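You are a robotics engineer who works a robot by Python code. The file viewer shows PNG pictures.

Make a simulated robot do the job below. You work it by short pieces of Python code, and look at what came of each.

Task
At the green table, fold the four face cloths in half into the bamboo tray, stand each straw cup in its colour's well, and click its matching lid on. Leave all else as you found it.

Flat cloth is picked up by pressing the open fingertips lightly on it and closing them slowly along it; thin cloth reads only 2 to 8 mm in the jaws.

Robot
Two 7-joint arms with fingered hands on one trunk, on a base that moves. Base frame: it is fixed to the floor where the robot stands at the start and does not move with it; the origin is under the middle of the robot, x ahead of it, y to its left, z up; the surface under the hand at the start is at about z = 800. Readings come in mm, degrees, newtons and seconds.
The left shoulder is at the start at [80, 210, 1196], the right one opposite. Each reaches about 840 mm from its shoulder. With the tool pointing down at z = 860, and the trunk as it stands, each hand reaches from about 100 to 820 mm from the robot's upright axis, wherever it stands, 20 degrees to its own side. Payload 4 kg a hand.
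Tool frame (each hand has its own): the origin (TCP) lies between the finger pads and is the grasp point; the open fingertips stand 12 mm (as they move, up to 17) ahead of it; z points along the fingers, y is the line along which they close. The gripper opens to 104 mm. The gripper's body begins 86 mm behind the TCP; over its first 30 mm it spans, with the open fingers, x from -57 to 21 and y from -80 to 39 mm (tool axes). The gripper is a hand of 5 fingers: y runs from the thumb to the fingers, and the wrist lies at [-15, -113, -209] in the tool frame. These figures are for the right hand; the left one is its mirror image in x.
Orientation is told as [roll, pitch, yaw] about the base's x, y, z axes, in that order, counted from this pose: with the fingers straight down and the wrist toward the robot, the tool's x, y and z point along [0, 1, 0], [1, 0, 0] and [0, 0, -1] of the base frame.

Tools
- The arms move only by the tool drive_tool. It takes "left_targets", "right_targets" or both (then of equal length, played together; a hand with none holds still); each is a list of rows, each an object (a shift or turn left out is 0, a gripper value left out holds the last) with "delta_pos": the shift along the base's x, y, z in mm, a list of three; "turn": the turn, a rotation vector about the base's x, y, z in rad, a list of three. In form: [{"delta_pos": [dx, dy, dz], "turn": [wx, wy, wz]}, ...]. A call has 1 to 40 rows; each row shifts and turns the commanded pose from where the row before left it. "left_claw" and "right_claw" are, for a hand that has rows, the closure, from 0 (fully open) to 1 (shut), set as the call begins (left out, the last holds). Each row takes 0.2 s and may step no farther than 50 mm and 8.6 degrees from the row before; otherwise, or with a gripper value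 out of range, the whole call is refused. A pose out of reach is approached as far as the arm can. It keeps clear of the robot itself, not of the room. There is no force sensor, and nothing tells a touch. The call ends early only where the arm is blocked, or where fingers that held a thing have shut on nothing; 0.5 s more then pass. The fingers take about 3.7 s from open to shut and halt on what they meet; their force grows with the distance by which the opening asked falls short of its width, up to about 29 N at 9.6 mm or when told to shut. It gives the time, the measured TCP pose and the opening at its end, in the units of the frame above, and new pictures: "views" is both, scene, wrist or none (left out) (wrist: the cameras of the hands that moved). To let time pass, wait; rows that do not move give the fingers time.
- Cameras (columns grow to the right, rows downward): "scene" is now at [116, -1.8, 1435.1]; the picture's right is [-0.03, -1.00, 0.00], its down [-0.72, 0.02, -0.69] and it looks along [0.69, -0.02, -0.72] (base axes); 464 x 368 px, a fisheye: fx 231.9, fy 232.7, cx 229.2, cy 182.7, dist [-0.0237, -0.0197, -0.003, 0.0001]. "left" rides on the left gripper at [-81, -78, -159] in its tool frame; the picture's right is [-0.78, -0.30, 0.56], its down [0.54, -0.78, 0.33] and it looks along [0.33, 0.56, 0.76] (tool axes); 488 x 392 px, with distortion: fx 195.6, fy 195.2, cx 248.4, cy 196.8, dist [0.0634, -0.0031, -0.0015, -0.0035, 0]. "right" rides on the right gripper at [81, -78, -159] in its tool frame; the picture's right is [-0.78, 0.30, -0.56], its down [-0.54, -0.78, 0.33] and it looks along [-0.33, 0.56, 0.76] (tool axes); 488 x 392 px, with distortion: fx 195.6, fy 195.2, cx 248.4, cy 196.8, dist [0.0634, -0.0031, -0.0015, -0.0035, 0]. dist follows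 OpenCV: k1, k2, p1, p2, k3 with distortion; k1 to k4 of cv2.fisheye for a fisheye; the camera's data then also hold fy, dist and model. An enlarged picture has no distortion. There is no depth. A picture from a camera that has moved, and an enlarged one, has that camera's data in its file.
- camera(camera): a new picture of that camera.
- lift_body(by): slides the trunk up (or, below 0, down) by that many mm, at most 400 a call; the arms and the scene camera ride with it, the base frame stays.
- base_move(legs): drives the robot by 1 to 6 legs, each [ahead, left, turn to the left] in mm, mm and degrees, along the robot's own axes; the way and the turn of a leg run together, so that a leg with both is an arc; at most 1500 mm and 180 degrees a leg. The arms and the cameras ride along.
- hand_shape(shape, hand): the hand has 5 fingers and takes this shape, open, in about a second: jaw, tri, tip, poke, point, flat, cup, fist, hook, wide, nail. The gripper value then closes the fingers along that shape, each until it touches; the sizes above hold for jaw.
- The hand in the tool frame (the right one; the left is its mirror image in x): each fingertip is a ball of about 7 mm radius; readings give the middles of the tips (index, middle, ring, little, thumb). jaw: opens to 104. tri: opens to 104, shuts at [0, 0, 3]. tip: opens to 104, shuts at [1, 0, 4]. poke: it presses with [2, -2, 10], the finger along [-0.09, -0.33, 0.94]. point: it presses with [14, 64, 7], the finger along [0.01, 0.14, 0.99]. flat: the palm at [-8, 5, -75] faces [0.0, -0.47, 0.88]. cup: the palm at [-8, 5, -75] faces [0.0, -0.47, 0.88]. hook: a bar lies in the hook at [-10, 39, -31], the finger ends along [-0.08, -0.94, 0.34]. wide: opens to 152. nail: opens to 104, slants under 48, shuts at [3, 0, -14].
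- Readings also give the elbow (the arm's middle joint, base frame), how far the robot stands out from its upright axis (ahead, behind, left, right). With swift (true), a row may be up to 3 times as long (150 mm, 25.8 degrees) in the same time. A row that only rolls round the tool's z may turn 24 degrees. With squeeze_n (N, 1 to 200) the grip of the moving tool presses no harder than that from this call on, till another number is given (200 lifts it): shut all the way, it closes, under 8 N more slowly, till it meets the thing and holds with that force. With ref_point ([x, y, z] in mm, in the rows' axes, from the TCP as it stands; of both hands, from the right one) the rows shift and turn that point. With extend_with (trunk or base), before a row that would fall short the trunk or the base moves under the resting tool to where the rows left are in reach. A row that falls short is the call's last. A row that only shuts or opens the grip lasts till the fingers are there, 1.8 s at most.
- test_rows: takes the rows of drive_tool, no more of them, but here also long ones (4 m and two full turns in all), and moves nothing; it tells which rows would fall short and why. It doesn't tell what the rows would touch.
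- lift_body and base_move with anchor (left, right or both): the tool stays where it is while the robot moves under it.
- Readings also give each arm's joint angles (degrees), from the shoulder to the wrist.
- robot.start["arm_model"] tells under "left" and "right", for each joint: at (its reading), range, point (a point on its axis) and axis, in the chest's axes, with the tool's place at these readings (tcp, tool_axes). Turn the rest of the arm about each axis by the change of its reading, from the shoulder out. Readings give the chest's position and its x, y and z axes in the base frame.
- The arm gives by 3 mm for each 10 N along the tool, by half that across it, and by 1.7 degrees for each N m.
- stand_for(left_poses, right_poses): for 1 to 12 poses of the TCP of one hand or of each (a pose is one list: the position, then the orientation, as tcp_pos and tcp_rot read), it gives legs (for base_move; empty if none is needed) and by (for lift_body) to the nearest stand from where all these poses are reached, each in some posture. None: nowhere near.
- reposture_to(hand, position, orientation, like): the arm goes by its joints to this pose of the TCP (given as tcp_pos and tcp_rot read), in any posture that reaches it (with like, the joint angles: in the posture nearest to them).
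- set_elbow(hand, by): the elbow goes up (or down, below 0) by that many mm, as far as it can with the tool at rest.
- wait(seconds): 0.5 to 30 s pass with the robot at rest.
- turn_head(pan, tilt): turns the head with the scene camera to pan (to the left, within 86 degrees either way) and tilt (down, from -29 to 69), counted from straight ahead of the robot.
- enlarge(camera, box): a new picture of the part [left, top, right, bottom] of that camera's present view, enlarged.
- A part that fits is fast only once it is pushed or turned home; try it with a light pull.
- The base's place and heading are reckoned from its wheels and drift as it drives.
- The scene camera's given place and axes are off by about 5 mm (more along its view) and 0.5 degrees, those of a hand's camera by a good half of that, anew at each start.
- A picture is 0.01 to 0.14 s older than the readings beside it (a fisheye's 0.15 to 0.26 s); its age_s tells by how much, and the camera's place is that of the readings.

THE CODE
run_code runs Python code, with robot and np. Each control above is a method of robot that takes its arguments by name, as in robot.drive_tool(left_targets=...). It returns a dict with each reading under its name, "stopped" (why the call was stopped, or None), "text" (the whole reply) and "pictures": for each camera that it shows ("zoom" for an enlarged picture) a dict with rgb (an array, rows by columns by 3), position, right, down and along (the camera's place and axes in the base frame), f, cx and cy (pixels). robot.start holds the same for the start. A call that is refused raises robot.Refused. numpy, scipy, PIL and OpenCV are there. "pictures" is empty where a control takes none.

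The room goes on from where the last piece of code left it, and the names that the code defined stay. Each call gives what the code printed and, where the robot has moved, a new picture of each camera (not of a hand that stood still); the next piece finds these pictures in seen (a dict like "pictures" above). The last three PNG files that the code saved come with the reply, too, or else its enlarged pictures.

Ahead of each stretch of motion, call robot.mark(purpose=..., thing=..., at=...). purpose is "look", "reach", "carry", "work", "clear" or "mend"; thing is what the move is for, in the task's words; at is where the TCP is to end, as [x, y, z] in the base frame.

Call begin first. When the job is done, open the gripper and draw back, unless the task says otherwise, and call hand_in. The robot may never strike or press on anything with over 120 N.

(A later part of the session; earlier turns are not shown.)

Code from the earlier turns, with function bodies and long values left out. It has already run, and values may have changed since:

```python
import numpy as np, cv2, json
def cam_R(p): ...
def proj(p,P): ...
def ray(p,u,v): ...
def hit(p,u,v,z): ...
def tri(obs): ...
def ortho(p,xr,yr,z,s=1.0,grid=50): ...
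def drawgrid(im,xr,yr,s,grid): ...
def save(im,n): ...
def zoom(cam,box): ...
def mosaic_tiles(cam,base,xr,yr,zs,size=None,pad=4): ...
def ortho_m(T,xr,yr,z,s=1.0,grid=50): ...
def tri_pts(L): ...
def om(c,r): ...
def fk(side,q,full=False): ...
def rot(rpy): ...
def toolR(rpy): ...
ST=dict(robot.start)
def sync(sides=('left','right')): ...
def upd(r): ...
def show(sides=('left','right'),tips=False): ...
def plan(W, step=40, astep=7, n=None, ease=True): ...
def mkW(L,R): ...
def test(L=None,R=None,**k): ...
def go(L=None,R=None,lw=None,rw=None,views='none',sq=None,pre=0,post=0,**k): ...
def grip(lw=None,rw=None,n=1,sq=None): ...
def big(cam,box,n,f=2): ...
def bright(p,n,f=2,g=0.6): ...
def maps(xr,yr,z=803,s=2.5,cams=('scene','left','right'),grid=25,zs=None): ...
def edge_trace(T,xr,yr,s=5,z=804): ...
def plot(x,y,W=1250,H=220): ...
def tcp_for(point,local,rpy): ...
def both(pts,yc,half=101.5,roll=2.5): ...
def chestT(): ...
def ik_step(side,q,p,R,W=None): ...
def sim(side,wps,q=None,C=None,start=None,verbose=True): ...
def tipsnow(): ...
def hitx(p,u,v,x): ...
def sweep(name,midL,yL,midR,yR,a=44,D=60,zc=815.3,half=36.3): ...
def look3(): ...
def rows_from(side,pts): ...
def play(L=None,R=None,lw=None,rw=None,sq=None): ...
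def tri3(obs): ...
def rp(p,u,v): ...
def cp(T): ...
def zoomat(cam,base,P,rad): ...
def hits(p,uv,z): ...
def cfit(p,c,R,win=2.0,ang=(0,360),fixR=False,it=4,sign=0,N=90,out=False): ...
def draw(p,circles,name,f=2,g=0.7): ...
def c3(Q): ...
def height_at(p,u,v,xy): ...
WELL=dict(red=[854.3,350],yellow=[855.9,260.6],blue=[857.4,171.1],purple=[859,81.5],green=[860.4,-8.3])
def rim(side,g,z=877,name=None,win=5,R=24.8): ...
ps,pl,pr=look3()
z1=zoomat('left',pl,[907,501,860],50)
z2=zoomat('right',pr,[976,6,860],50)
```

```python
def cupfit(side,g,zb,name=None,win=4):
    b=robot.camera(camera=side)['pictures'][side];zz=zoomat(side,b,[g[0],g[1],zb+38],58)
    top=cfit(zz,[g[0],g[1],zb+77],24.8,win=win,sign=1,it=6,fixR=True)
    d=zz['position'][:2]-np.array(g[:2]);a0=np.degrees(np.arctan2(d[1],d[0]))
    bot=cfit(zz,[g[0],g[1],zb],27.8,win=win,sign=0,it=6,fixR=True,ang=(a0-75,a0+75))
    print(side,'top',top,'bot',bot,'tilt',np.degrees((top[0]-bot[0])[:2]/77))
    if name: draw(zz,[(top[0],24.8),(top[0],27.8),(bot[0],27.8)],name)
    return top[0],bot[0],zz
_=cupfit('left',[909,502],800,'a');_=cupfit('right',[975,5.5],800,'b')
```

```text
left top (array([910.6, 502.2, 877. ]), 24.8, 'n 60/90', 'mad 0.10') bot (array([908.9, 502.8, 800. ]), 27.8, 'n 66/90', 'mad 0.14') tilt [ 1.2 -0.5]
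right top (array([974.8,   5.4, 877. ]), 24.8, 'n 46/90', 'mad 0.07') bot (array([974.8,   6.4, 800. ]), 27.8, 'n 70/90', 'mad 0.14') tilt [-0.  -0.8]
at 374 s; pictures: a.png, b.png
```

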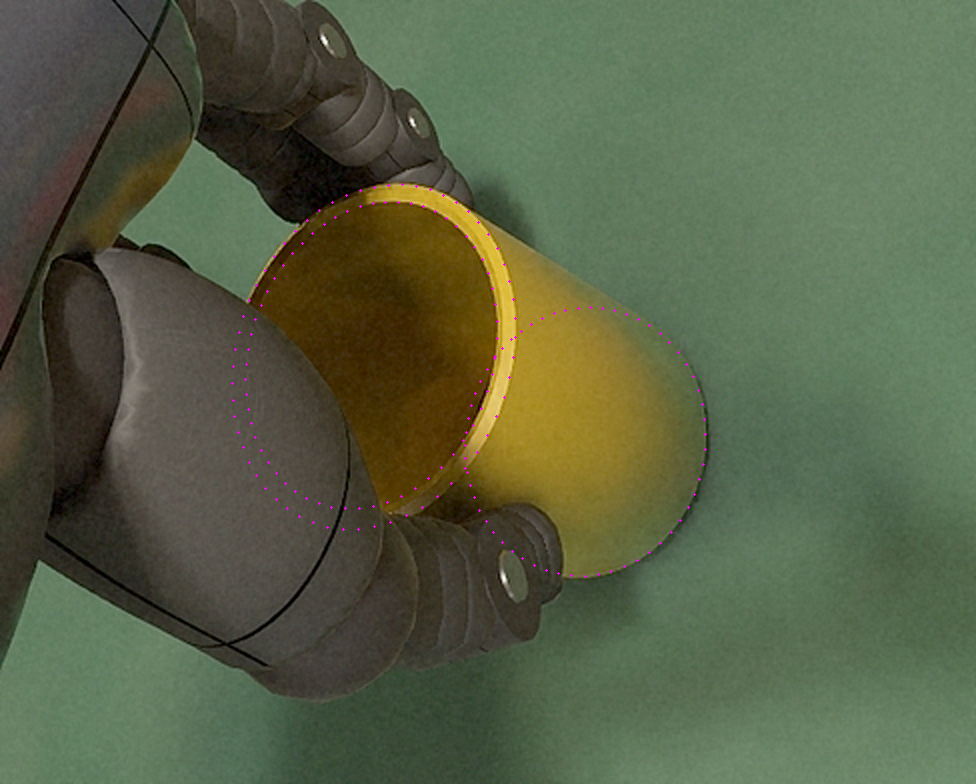

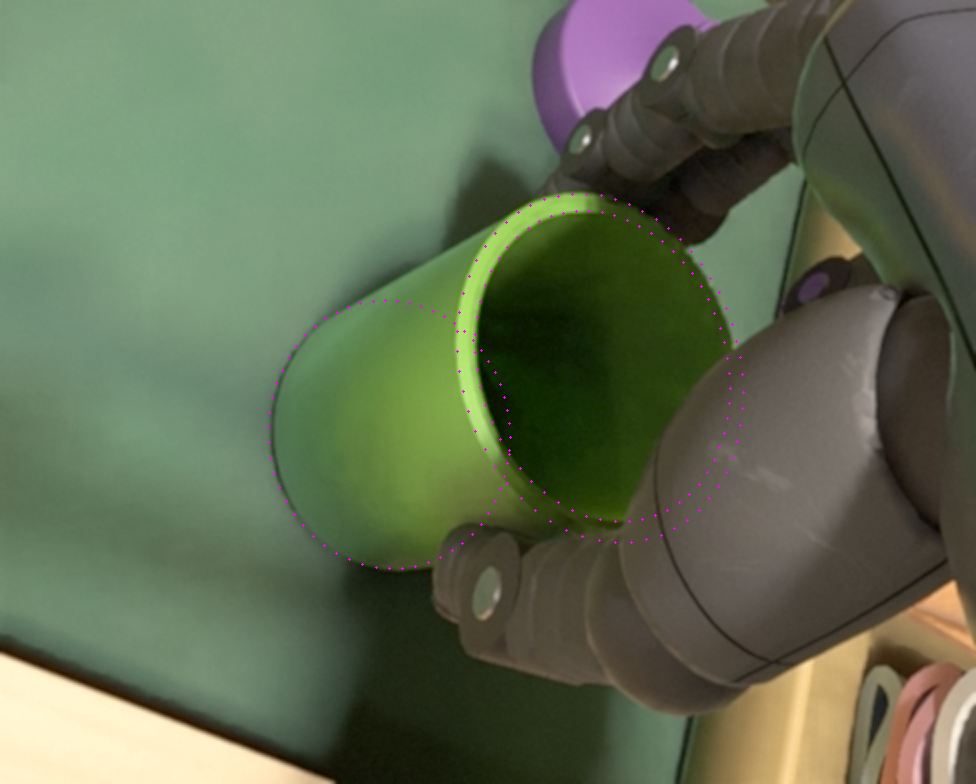

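```python
L=[([905,499,895],None),([880,420,918],None),([858,285,915],None),([854.5,260.5,895],None)]
R=[([974,5,890],None),([945,2,910],None),([875,-6,912],None),([860.5,-8,894.5],None)]
print(test(L,R))
robot.mark(purpose='carry',thing='yellow and green straw cups',at=[854.5,260.5,895])
go(L=L,R=R,step=35)
show(tips=True)
zl=ST['left_tcp_pos'][2]-62.5;zr=ST['right_tcp_pos'][2]-61.8
tl,bl,zzl=cupfit('left',[857,262],zl,'a');tr,br,zzr=cupfit('right',[859,-7],zr,'b')
```

```text
every row is in reach
{'stopped': None, 'text': 'every row is in reach\nleft fingertips at the last pose, as now bent (base frame): [[884.0, 251.0, 892.0], [886.0, 269.0, 892.0], [847.0, 285.0, 958.0], [846.0, 296.0, 964.0], [822.0, 260.0, 893.0]]\nright fingertips at the last pose, as now bent (base frame): [[891.0, 0.0, 891.0], [890.0, -18.0, 891.0], [854.0, -34.0, 956.0], [854.0, -45.0, 962.0], [827.0, -9.0, 891.0]]', 'every row is in reach': '', 'left fingertips at the last pose, as now bent (base frame)': [[884.0, 251.0, 892.0], [886.0, 269.0, 892.0], [847.0, 285.0, 958.0], [846.0, 296.0, 964.0], [822.0, 260.0, 893.0]], 'right fingertips at the last pose, as now bent (base frame)': [[891.0, 0.0, 891.0], [890.0, -18.0, 891.0], [854.0, -34.0, 956.0], [854.0, -45.0, 962.0], [827.0, -9.0, 891.0]], 'pictures': {}}
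t 377.3 stopped None base [334.7, 168.1, -0.2] out [590.0, 270.0, 400.0, 280.0] chest [333.9, 167.6, 1194.7]
left [853.8, 259.3, 895.5] [0.1, 0.0, 0.1] w 47.7 err [-0.7 -1.2  0.5] elbow [580.0, 495.0, 976.0] q [29.4, 44.7, -67.6, 100.1, 16.6, -88.0, 46.3]
   tips [[-8.6, 29.0, 3.7], [9.4, 32.1, 4.3], [24.7, -5.1, -66.0], [37.0, -5.1, -71.0], [-1.6, -32.6, 3.0]]
right [860.2, -9.1, 894.2] [0.0, 0.0, -0.1] w 48.3 err [-0.3 -1.1 -0.3] elbow [515.0, -64.0, 914.0] q [9.0, 24.3, -15.0, 102.3, 1.9, -88.9, 7.6]
   tips [[9.0, 30.2, 3.7], [-9.0, 28.8, 4.7], [-24.8, -4.2, -65.4], [-37.6, -5.1, -70.0], [-0.2, -33.9, 3.3]]
left top (array([857.4, 260.1, 910. ]), 24.8, 'n 54/90', 'mad 0.17') bot (array([856. , 260.1, 833. ]), 27.8, 'n 77/90', 'mad 0.17') tilt [1. 0.]
right top (array([858.8,  -8.8, 909.4]), 24.8, 'n 49/90', 'mad 0.08') bot (array([856.5,  -5.8, 832.4]), 27.8, 'n 77/90', 'mad 0.11') tilt [ 1.7 -2.2]
at 377 s; pictures: scene, right, left, a.png, b.png
```

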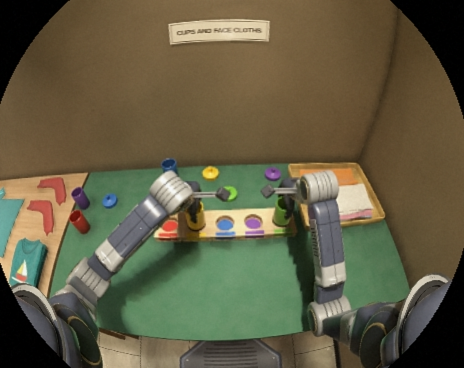

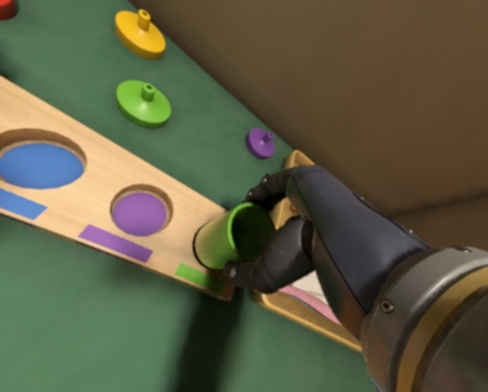

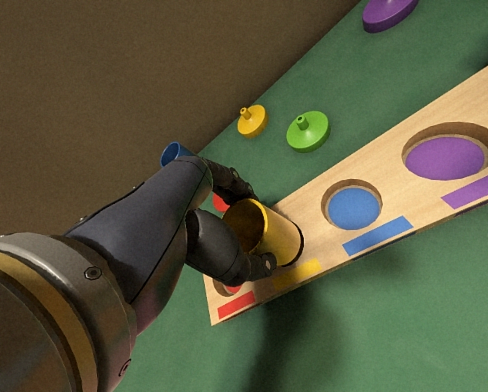

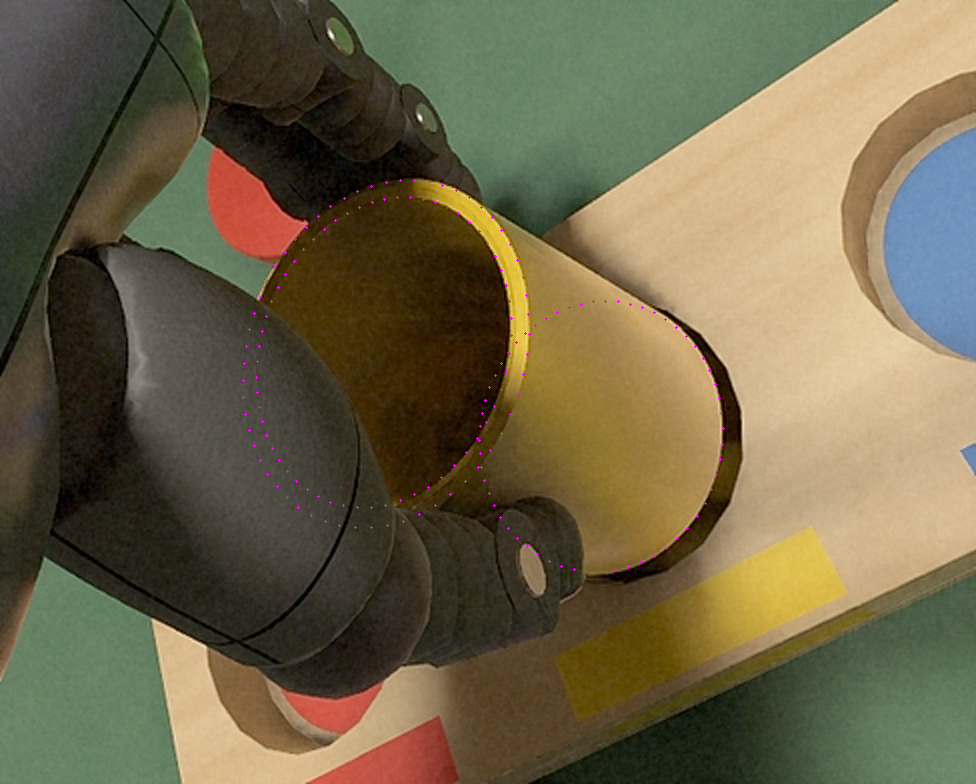

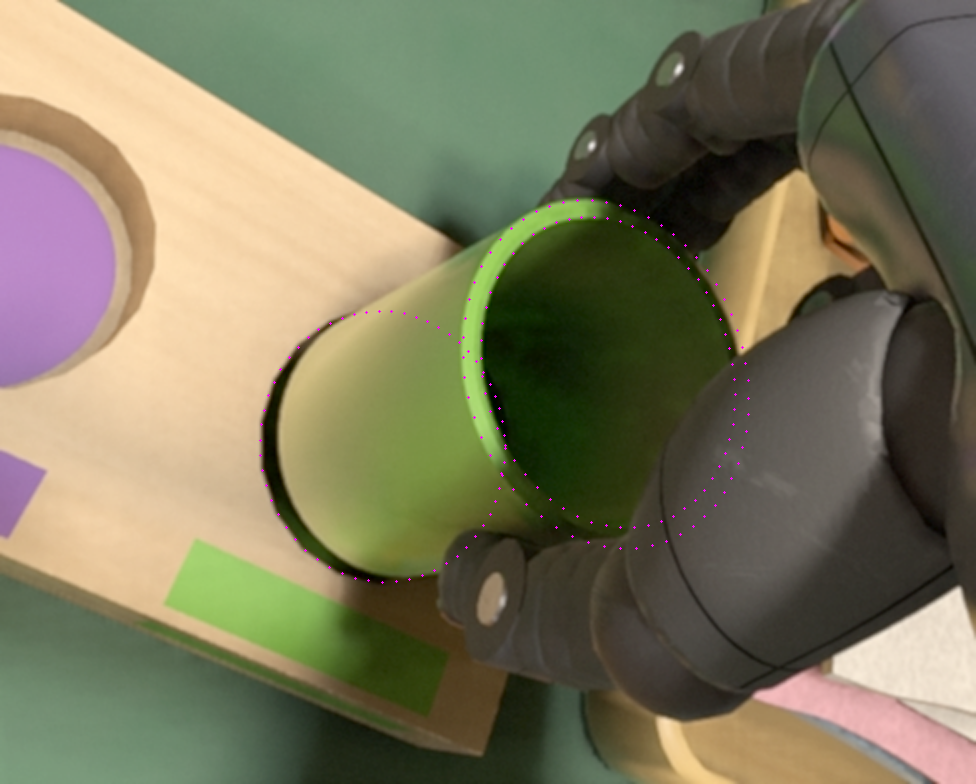

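```python
def align(zz,g,zb,w,name=None):
    d=zz['position'][:2]-np.array(g[:2]);a0=np.degrees(np.arctan2(d[1],d[0]))
    bot=cfit(zz,[g[0],g[1],zb],27.8,win=2.5,sign=-1,it=6,fixR=True,ang=(a0-70,a0+70))
    we=cfit(zz,[w[0],w[1],826.5],29.3,win=3,sign=1,it=6,fixR=True,ang=(a0-65,a0+65))
    print('bot',bot,'well',we,'move',(we[0]-bot[0])[:2])
    if name: draw(zz,[(bot[0],27.8),(we[0],29.3)],name)
    return (we[0]-bot[0])[:2]
dl=align(zzl,[856,260.1],zl,[856,260.6],'a');dr=align(zzr,[858.8,-8],zr,[860,-8],'b')
# other wells in each camera, for comparison
pl=robot.camera(camera='left')['pictures']['left'];pr=robot.camera(camera='right')['pictures']['right']
for s,p,ks in(('left',pl,['blue','purple']),('right',pr,['purple','blue'])):
    for k in ks:
        zz=zoomat(s,p,[WELL[k][0],WELL[k][1],826.5],44);print(s,k,cfit(zz,[WELL[k][0],WELL[k][1],826.5],29.3,win=4,sign=1,it=6))
```

```text
bot (array([856. , 260.1, 833. ]), 27.8, 'n 82/90', 'mad 0.17') well (array([855.7, 260.1, 826.5]), 29.3, 'n 84/90', 'mad 0.07') move [-0.3 -0. ]
bot (array([858.9,  -8.5, 832.4]), 27.8, 'n 90/90', 'mad 0.10') well (array([859. ,  -8.7, 826.5]), 29.3, 'n 83/90', 'mad 0.07') move [ 0.1 -0.2]
left blue (array([857.4, 170.2, 826.5]), 29.41, 'n 90/90', 'mad 0.10')
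left purple (array([859. ,  80.4, 826.5]), 29.34, 'n 71/90', 'mad 0.10')
right purple (array([857.3,  80.5, 826.5]), 29.03, 'n 86/90', 'mad 0.07')
right blue (array([856. , 169.7, 826.5]), 29.13, 'n 67/90', 'mad 0.07')
at 377 s; pictures: a.png, b.png
```

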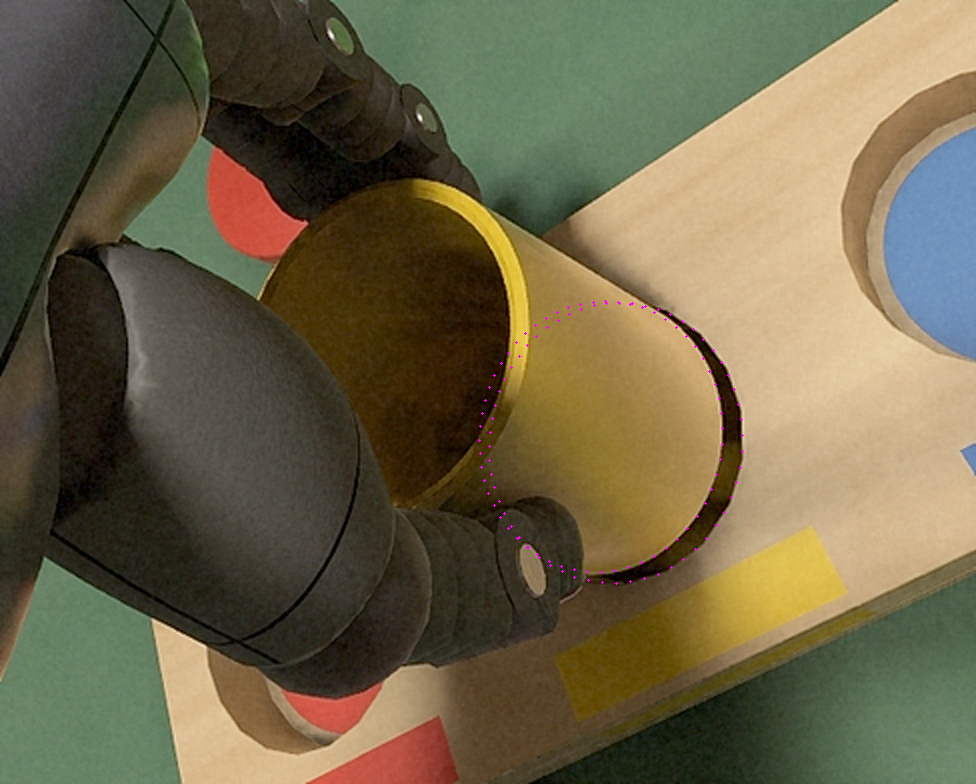

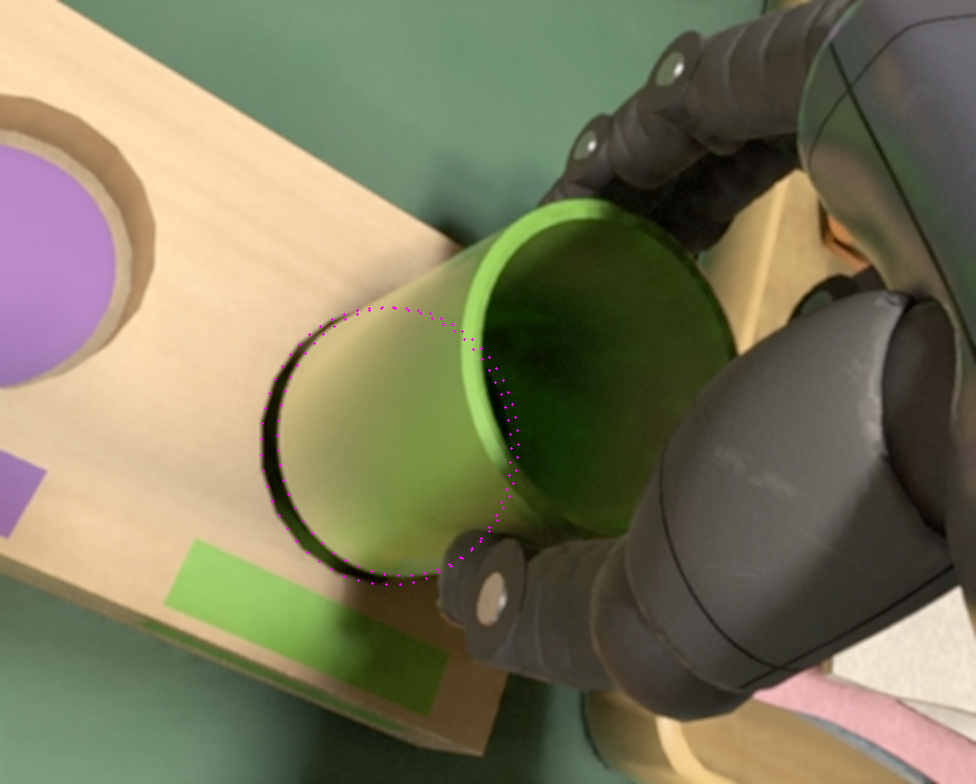

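```python
robot.mark(purpose='carry',thing='yellow and green straw cups into their wells',at=[854.2,260.5,868])
go(L=[([854.2,260.5,868],None)],R=[([860.6,-8.2,868],None)],step=8)
show(tips=True)
a=rim('left',[857,260],z=883,name='a',win=4)
b=rim('right',[859,-8.7],z=883,name='b',win=4)
```

```text
t 378.6 stopped None base [334.7, 168.1, -0.2] out [590.0, 270.0, 400.0, 280.0] chest [332.9, 167.5, 1194.8]
left [853.6, 258.9, 870.0] [0.0, -0.2, 0.0] w 47.7 err [-0.6 -1.6  2. ] elbow [566.0, 493.0, 965.0] q [30.8, 41.3, -69.7, 98.3, 13.6, -83.9, 45.9]
   tips [[-8.6, 29.0, 3.7], [9.4, 32.1, 4.3], [24.7, -5.1, -66.0], [37.0, -5.1, -71.0], [-1.0, -32.1, 2.6]]
right [860.2, -8.6, 869.5] [0.0, -0.1, -0.1] w 48.0 err [-0.4 -0.4  1.5] elbow [500.0, -62.0, 908.0] q [9.2, 21.2, -15.2, 100.5, 1.2, -84.0, 7.3]
   tips [[9.0, 30.2, 3.7], [-9.0, 28.8, 4.7], [-24.8, -4.2, -65.4], [-37.6, -5.1, -70.0], [-0.7, -33.6, 3.1]]
left rim (array([857.8, 260.3, 883. ]), 24.8, 'n 54/90', 'mad 0.16') free (array([857.7, 260.6, 883. ]), 25.03, 'n 59/90', 'mad 0.16')
right rim (array([859.8,  -9.4, 883. ]), 24.8, 'n 48/90', 'mad 0.15') free (array([859.8,  -9.7, 883. ]), 25.04, 'n 48/90', 'mad 0.09')
at 379 s; pictures: scene, right, left, a.png, b.png
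```

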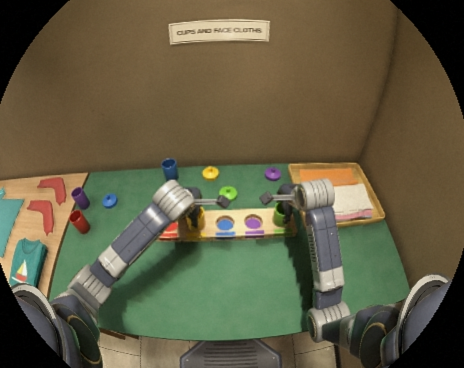

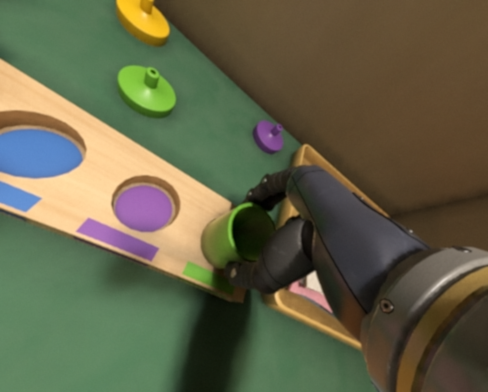

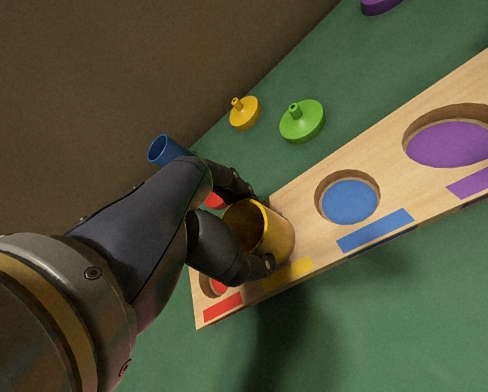

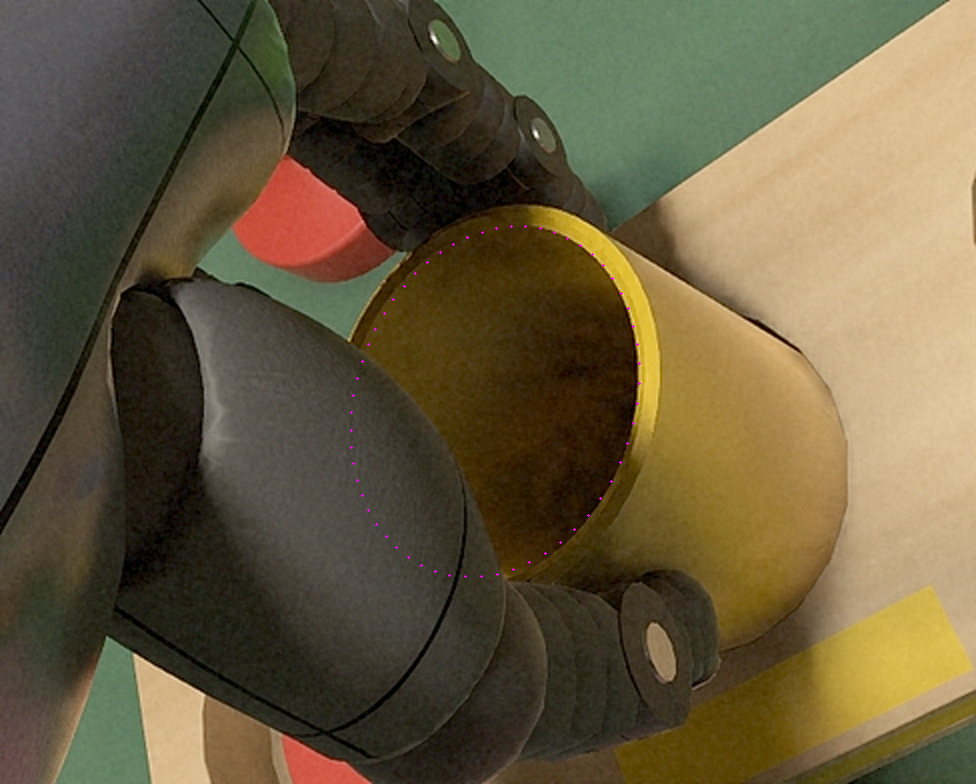

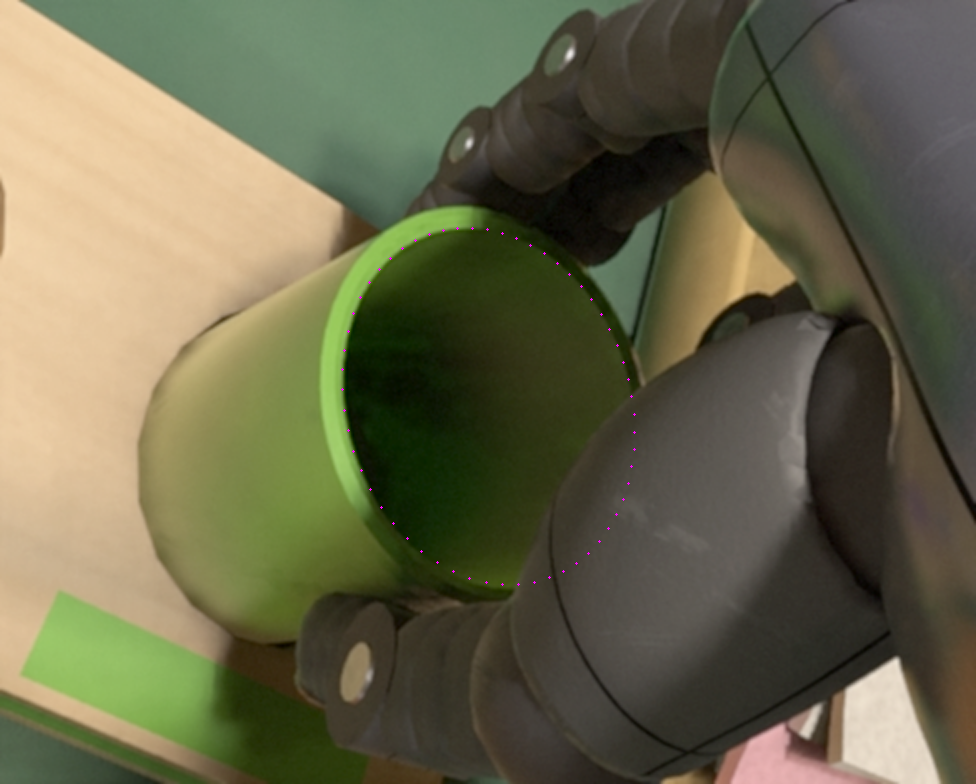

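```python
L=[([855,261,905],None),([900,285,930],None),([1050,360,928],[0,-4,0]),([1088.5,377,905],[0,-5,0])]
R=[([860.6,-8.2,905],None),([868,-25,928],None),([895,-100,935],None),([900,-130,935],None)]
q=sim('left',L+[([1088.5,377,862],[0,-5,0])])
print(test(L,R)['text'][:100])
robot.mark(purpose='clear',thing='yellow and green straw cups',at=[854.2,260.5,868])
grip(lw=76,rw=76)
show()
robot.mark(purpose='reach',thing='blue straw cup',at=[1088.5,377,905])
go(L=L,R=R,step=38)
show()
a=rim('left',[1089.5,376.7],name='a')
```

```text
left [855 261 905] q [ 28.8  45.7 -66.   99.8  17.8 -88.7  45.4] elbow [584.2 494.3 980. ] wrist [ 741.6  276.  1114.3] err 0.0
left [900 285 930] q [ 27.6  52.5 -60.7  91.9  24.1 -86.4  40.3] elbow [ 607.2  500.6 1004.9] wrist [ 786.6  300.  1139.3] err 0.0
left [1050  360  928] q [ 21.3  65.2 -53.6  53.9  33.4 -62.5  22.4] elbow [ 653.1  489.5 1058.8] wrist [ 922.3  375.  1128.8] err 0.0
left [1088.5  377.   905. ] q [ 16.3  68.3 -51.9  37.6  36.8 -52.4  15.5] elbow [ 668.4  469.8 1072.8] wrist [ 957.3  392.  1103.6] err 0.0
left [1088.5  377.   862. ] q [ 14.9  65.5 -52.3  33.1  36.4 -46.4  14.7] elbow [ 664.7  461.5 1059.7] wrist [ 957.3  392.  1060.6] err 0.0
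every row is in reach
every row is in reach
left fingertips at the last pose, as now bent (base frame): [[1119.0, 367.0, 9
t 380.1 stopped None base [334.7, 168.1, -0.2] out [600.0, 270.0, 400.0, 280.0] chest [333.7, 167.5, 1194.7]
left [853.8, 259.0, 868.8] [0.0, 0.0, 0.0] w 76.8 err [-0.4 -1.5  0.8] elbow [566.0, 493.0, 965.0] q [30.8, 41.3, -69.8, 98.3, 13.6, -83.9, 45.9]
right [860.3, -8.6, 868.2] [0.0, 0.0, -0.1] w 76.2 err [-0.3 -0.4  0.2] elbow [500.0, -62.0, 908.0] q [9.1, 21.2, -15.2, 100.4, 1.2, -84.0, 7.3]
t 383.0 stopped None base [334.7, 168.1, -0.2] out [830.0, 270.0, 380.0, 360.0] chest [334.6, 167.4, 1194.9]
left [1088.2, 375.6, 905.7] [0.3, -5.0, -0.2] w 76.8 err [-0.3 -1.4  0.7] elbow [667.0, 473.0, 1071.0] q [17.0, 68.0, -52.4, 39.8, 36.1, -53.4, 16.5]
right [899.7, -131.0, 934.6] [0.0, 0.0, -0.1] w 76.2 err [-0.3 -1.  -0.4] elbow [563.0, -107.0, 944.0] q [22.0, 37.1, -8.8, 91.8, 13.1, -91.7, -8.3]
left rim (array([1090.2,  377.9,  877. ]), 24.8, 'n 45/90', 'mad 0.19') free (array([1089.8,  378.1,  877. ]), 25.2, 'n 85/90', 'mad 0.04')
at 383 s; pictures: scene, right, left, a.png
```

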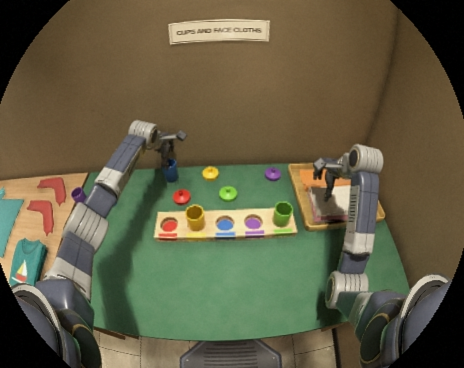

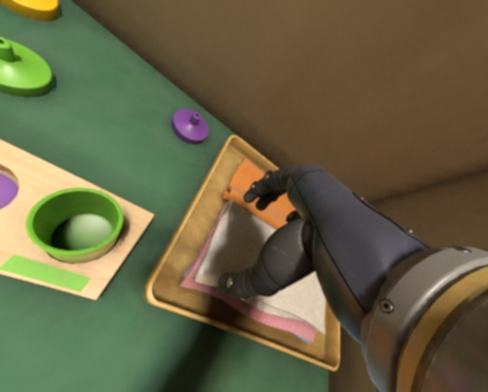

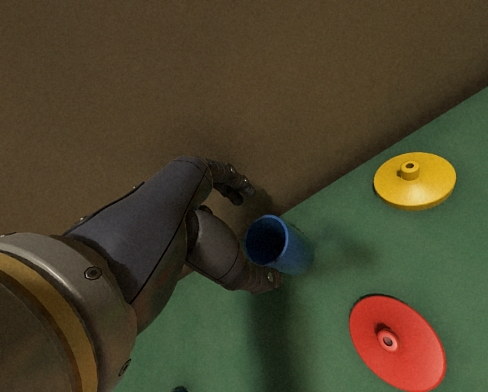

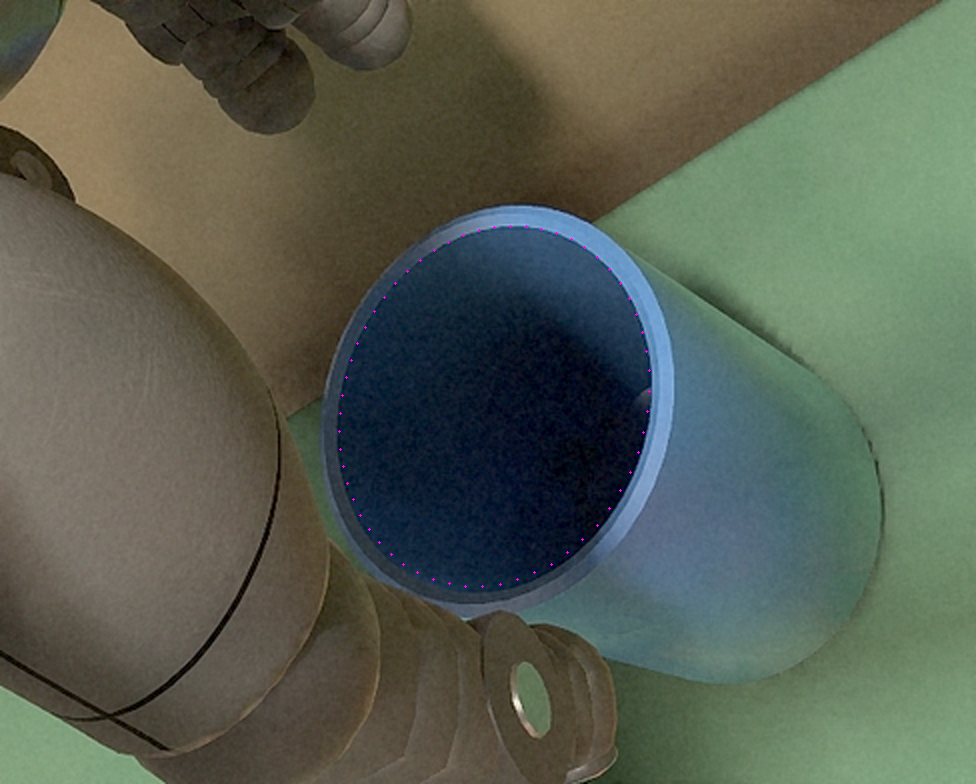

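```python
pl=robot.camera(camera='left')['pictures']['left'];pr=robot.camera(camera='right')['pictures']['right']
zy=zoomat('left',pl,[1095,220,820],45);zr_=zoomat('left',pl,[982,322,820],45);zp=zoomat('right',pr,[1088,-22,820],45)
bright(zy,'a',2,0.7);bright(zr_,'b',2,0.7);bright(zp,'c',2,0.7)
LV={'yellow':[zy],'red':[zr_],'purple':[zp]}
print(zy['position'],zr_['position'],zp['position'])
```

```text
[ 995.6  294.2 1057.2] [ 995.6  294.2 1057.2] [ 821.6  -49.5 1094.3]
at 383 s; pictures: a.png, b.png, c.png
```

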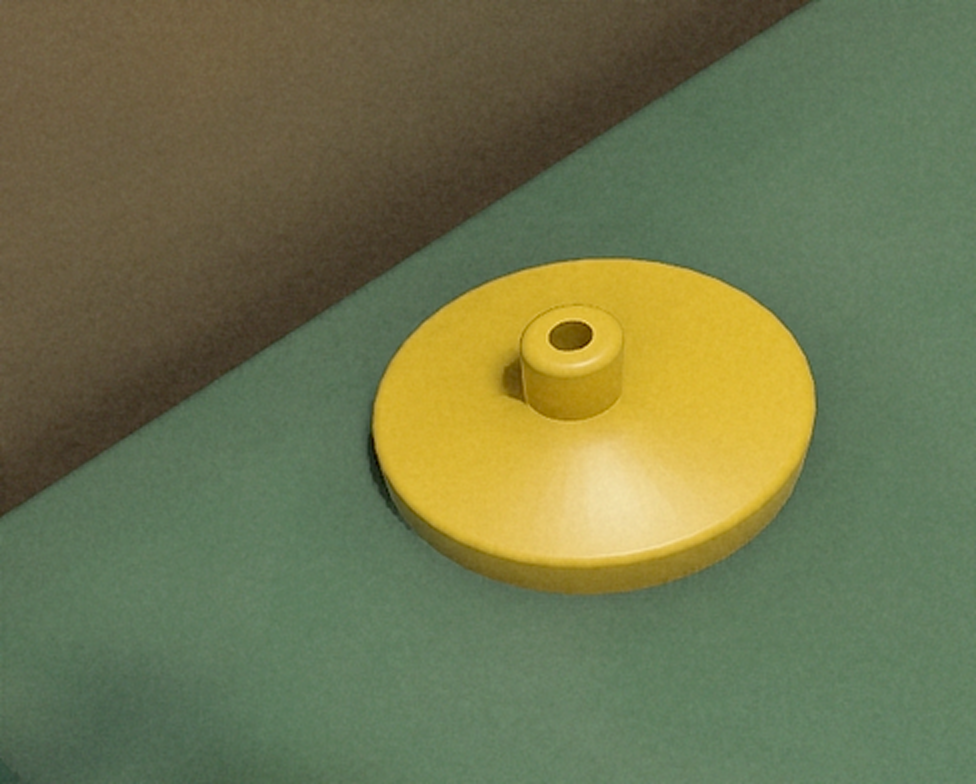

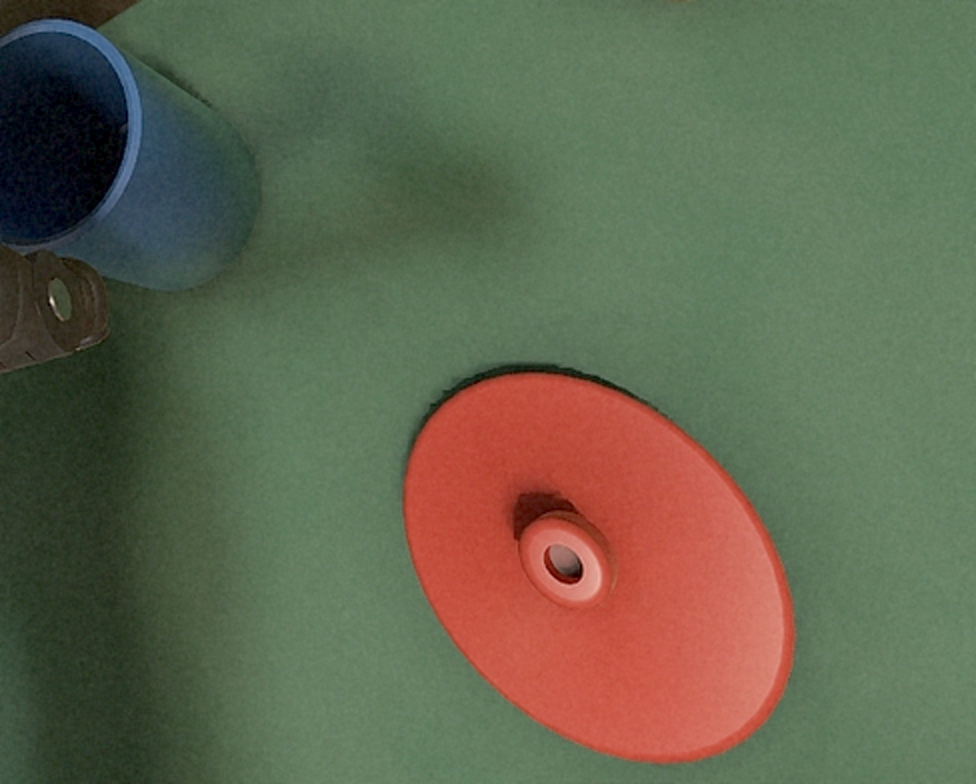

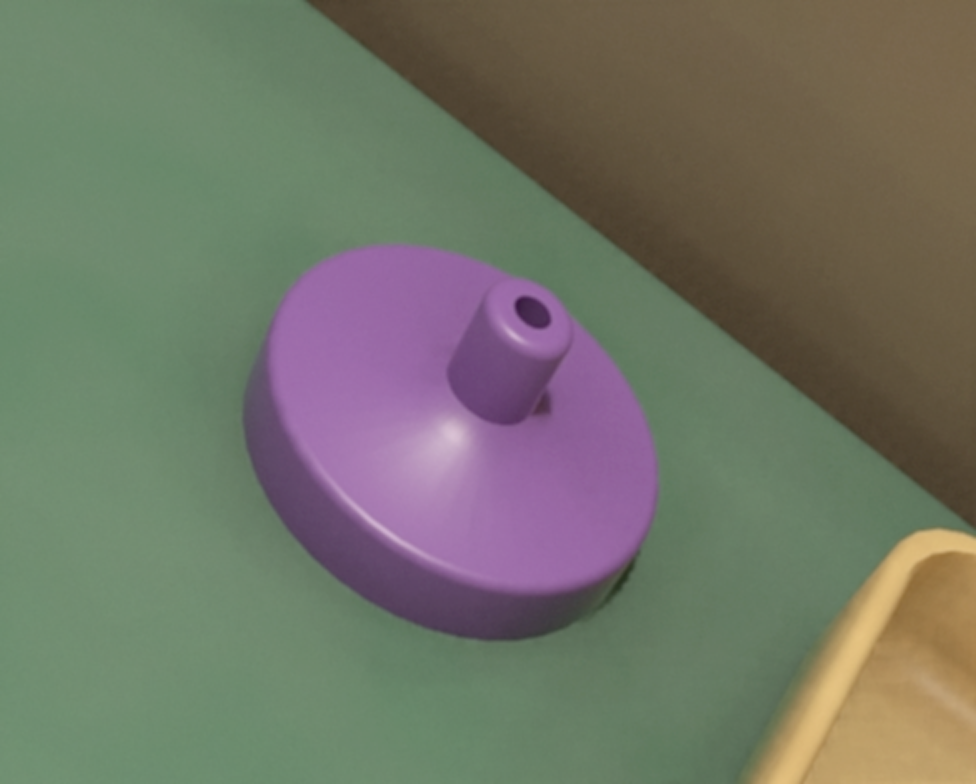

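```python
def lidfit(zz,g,z0=800,name=None,R=30.5,win=6):
    d=zz['position'][:2]-np.array(g[:2]);a0=np.degrees(np.arctan2(d[1],d[0]))
    bot=cfit(zz,[g[0],g[1],z0],R,win=2.5,sign=0,it=6,ang=(a0-80,a0+80))
    top=cfit(zz,[g[0],g[1],z0+13],R,win=2.5,sign=0,it=6,ang=(a0+100,a0+260))
    print('bot',bot,'top',top)
    if name: draw(zz,[(bot[0],bot[1]),(top[0],top[1])],name)
    return bot,top
for k,zz,uv in(('yellow',zy,(570,335)),('red',zr_,(562,563)),('purple',zp,(532,312))):
    h=hit(zz,(uv[0]+.5)/2-.5,(uv[1]+.5)/2-.5,839);print(k,h)
    lidfit(zz,h,name='abc'[['yellow','red','purple'].index(k)])
```

```text
yellow [1100.6  223.7  839. ]
bot (array([1100.2,  224.1,  800. ]), 31.57, 'n 83/90', 'mad 0.07') top (array([1100.6,  223.8,  813. ]), 31.5, 'n 90/90', 'mad 0.07')
red [984.3 325.  839. ]
bot (array([983.7, 326.6, 800. ]), 33.26, 'n 90/90', 'mad 0.09') top (array([984.2, 325. , 813. ]), 31.46, 'n 90/90', 'mad 0.07')
purple [1087.3  -21.   839. ]
bot (array([1086.9,  -20.9,  800. ]), 31.36, 'n 84/90', 'mad 0.07') top (array([1088.2,  -20.5,  813. ]), 30.92, 'n 82/90', 'mad 0.07')
at 383 s; pictures: a.png, b.png, c.png
```

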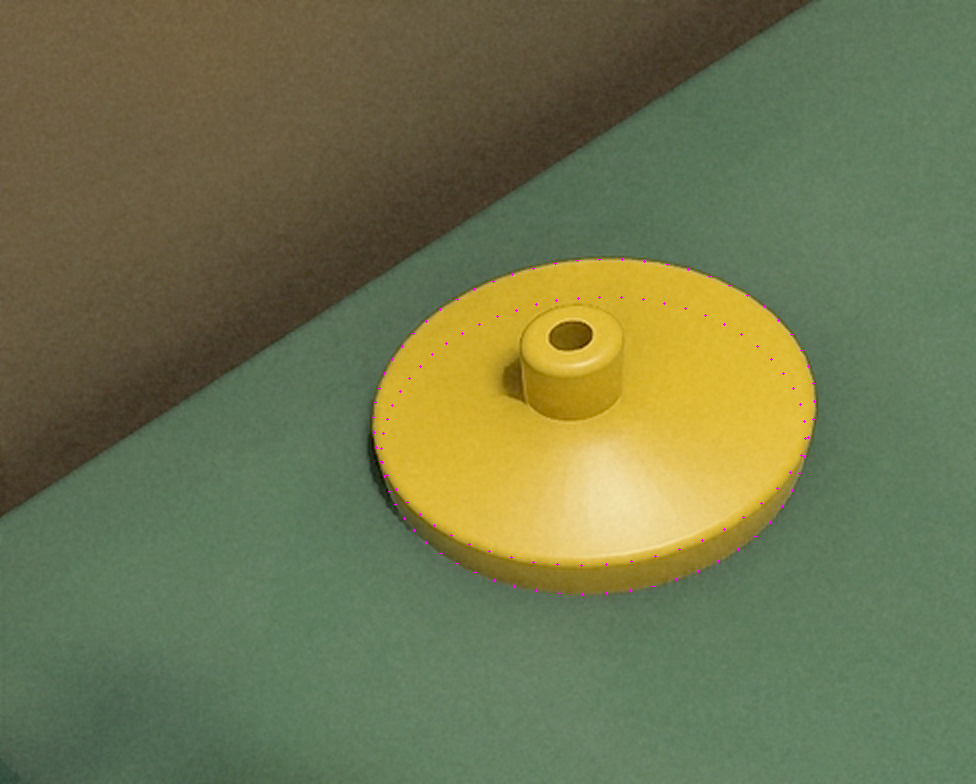

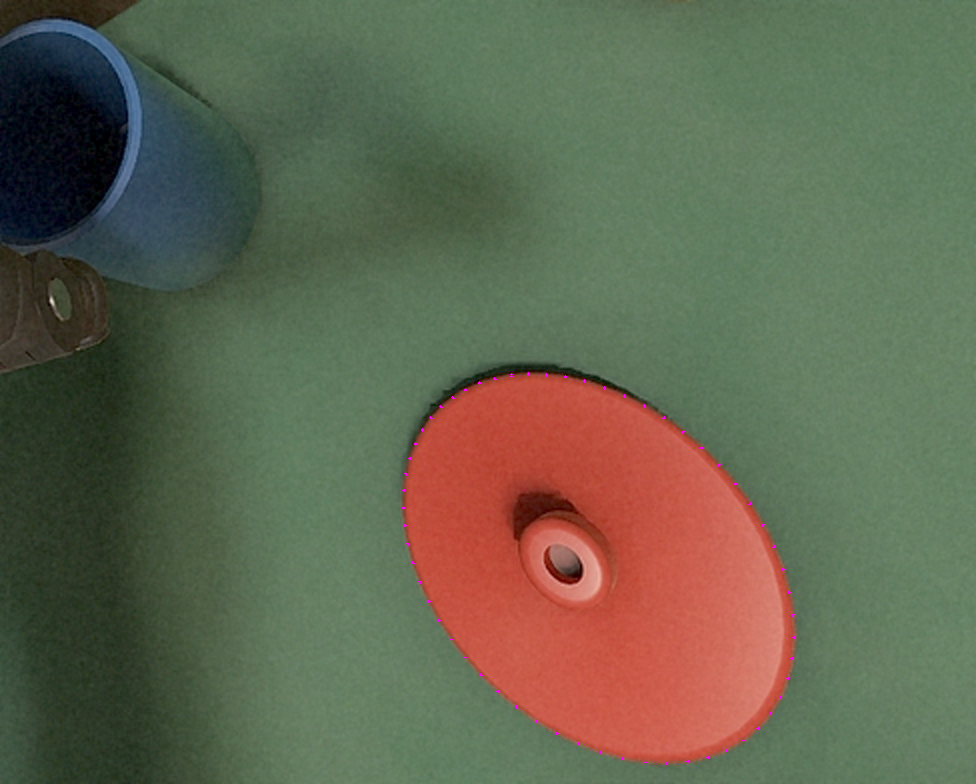

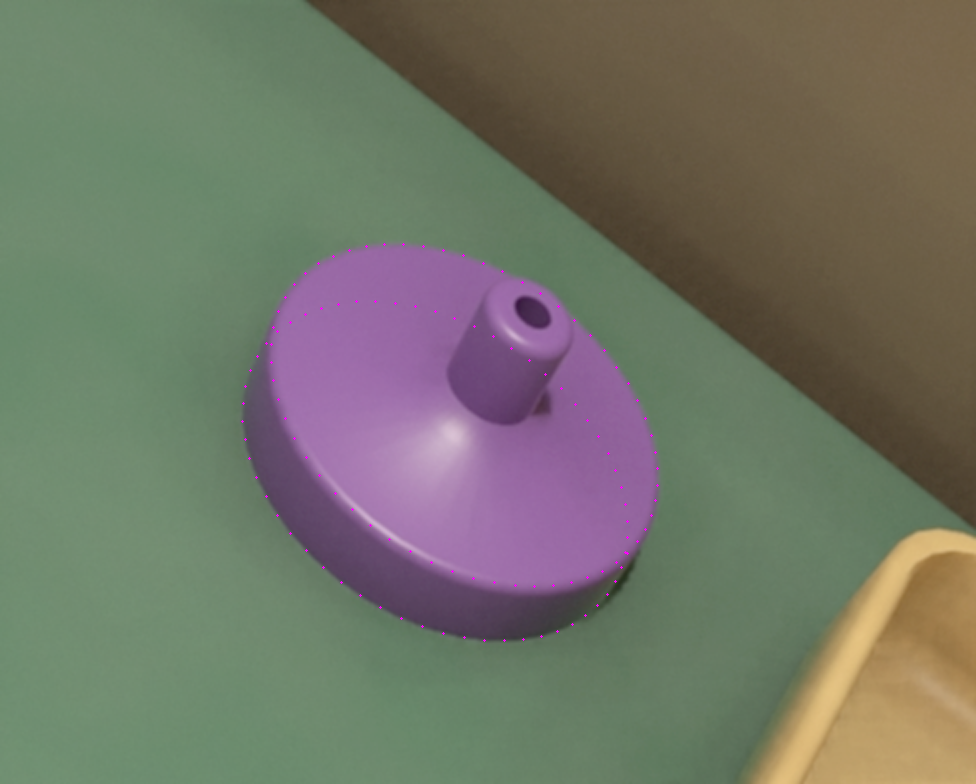

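```python
LID={'yellow':[1100.4,223.9],'red':[984.2,325.0],'purple':[1087.5,-20.8],'green':[993.7,157.3],'blue':[965,607]}
robot.mark(purpose='reach',thing='blue straw cup',at=[1087.8,378,862])
go(L=[([1087.8,378.3,862],[0,-3,0])],step=18)
grip(lw=40,sq=10)
show(('left',),tips=True)
tl,bl,zzl=cupfit('left',[1090,378],800,'a')
```

```text
t 386.1 stopped None base [334.7, 168.1, -0.2] out [820.0, 270.0, 360.0, 360.0] chest [334.7, 167.3, 1194.9]
left [1087.6, 377.6, 862.7] [0.0, -2.9, -0.2] w 48.0 err [-0.2 -0.7  0.7] elbow [667.0, 461.0, 1063.0] q [14.6, 66.3, -51.5, 32.7, 37.1, -48.9, 13.5]
   tips [[-9.1, 28.8, 3.8], [8.6, 30.9, 3.9], [25.1, -7.0, -61.1], [36.0, -8.1, -65.8], [0.2, -34.1, 2.9]]
left top (array([1089.4,  377.6,  877. ]), 24.8, 'n 56/90', 'mad 0.17') bot (array([1089.2,  376.9,  800. ]), 27.8, 'n 73/90', 'mad 0.17') tilt [0.2 0.6]
at 386 s; pictures: scene, left, a.png
```

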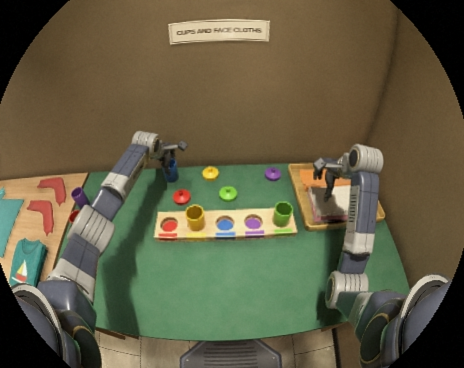

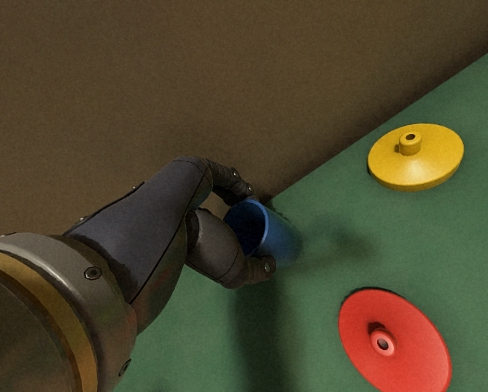

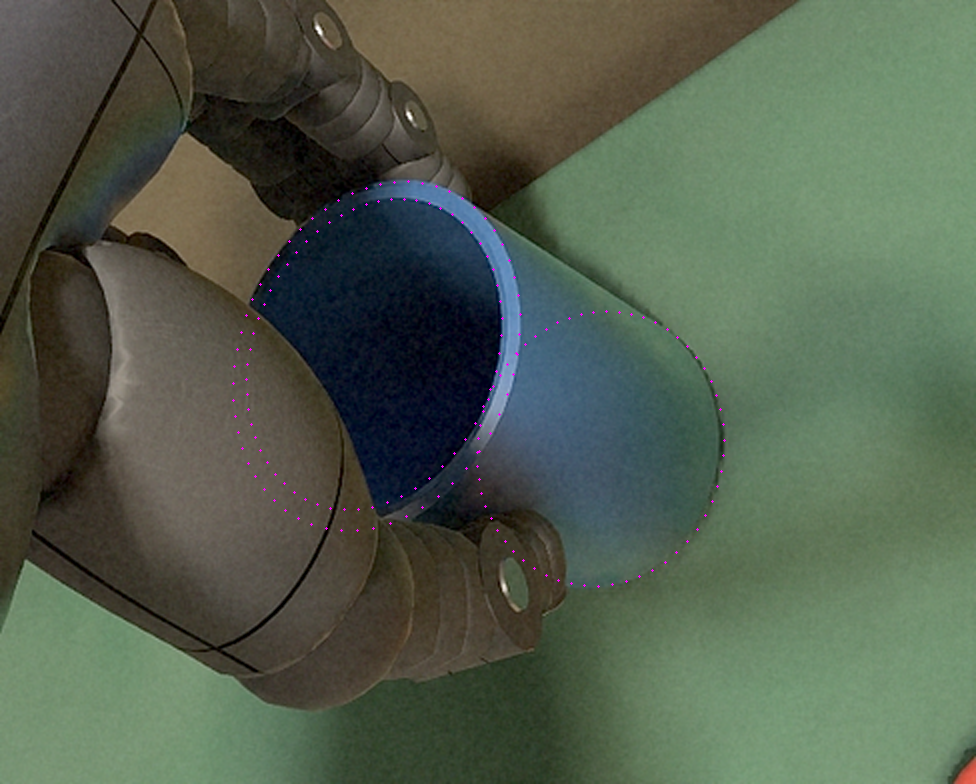

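```python
L=[([1080,374,900],None),([1030,310,928],None),([940,200,925],None),([868,173,912],None),([856.2,172.0,895],None)]
q=sim('left',L)
robot.mark(purpose='carry',thing='blue straw cup',at=[856.2,172,895])
go(L=L,step=38)
show(('left',))
zl=ST['left_tcp_pos'][2]-62.7
b=robot.camera(camera='left')['pictures']['left'];zzl=zoomat('left',b,[857,170,zl+38],58)
dl=align(zzl,[857.4,170.2],zl,[857.4,170.2],'a')
```

```text
left [1080  374  900] q [ 16.6  67.7 -51.6  39.1  36.5 -55.   15.9] elbow [ 668.2  470.4 1069.3] wrist [ 955.8  389.  1103. ] err 0.0
left [1030  310  928] q [ 18.1  63.8 -54.9  59.6  29.7 -67.4  29.9] elbow [ 657.3  474.9 1052.1] wrist [ 905.8  325.  1131. ] err 0.0
left [940 200 925] q [ 11.7  57.6 -60.1  78.2  19.7 -81.1  48.7] elbow [ 650.6  444.5 1025.6] wrist [ 815.8  215.  1128. ] err 0.0
left [868 173 912] q [ 11.8  51.  -64.9  91.4  13.6 -89.3  56.7] elbow [630.5 441.4 999.3] wrist [ 743.8  188.  1115. ] err 0.0
left [856.2 172.  895. ] q [ 12.8  48.1 -67.1  92.8  11.3 -88.5  57.9] elbow [619.8 443.7 988.6] wrist [ 732.  187. 1098.] err 0.0
t 389.7 stopped None base [334.7, 168.1, -0.2] out [640.0, 270.0, 340.0, 360.0] chest [334.1, 166.8, 1195.1]
left [856.2, 171.3, 896.2] [0.1, -2.9, -0.2] w 48.0 err [ 0.  -0.7  1.2] elbow [621.0, 446.0, 992.0] q [13.1, 48.9, -68.1, 93.2, 12.1, -88.7, 58.6]
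bot (array([857.9, 171.7, 833.5]), 27.8, 'n 83/90', 'mad 0.13') well (array([857.6, 170.1, 826.5]), 29.3, 'n 81/90', 'mad 0.11') move [-0.4 -1.6]
at 390 s; pictures: scene, left, a.png
```

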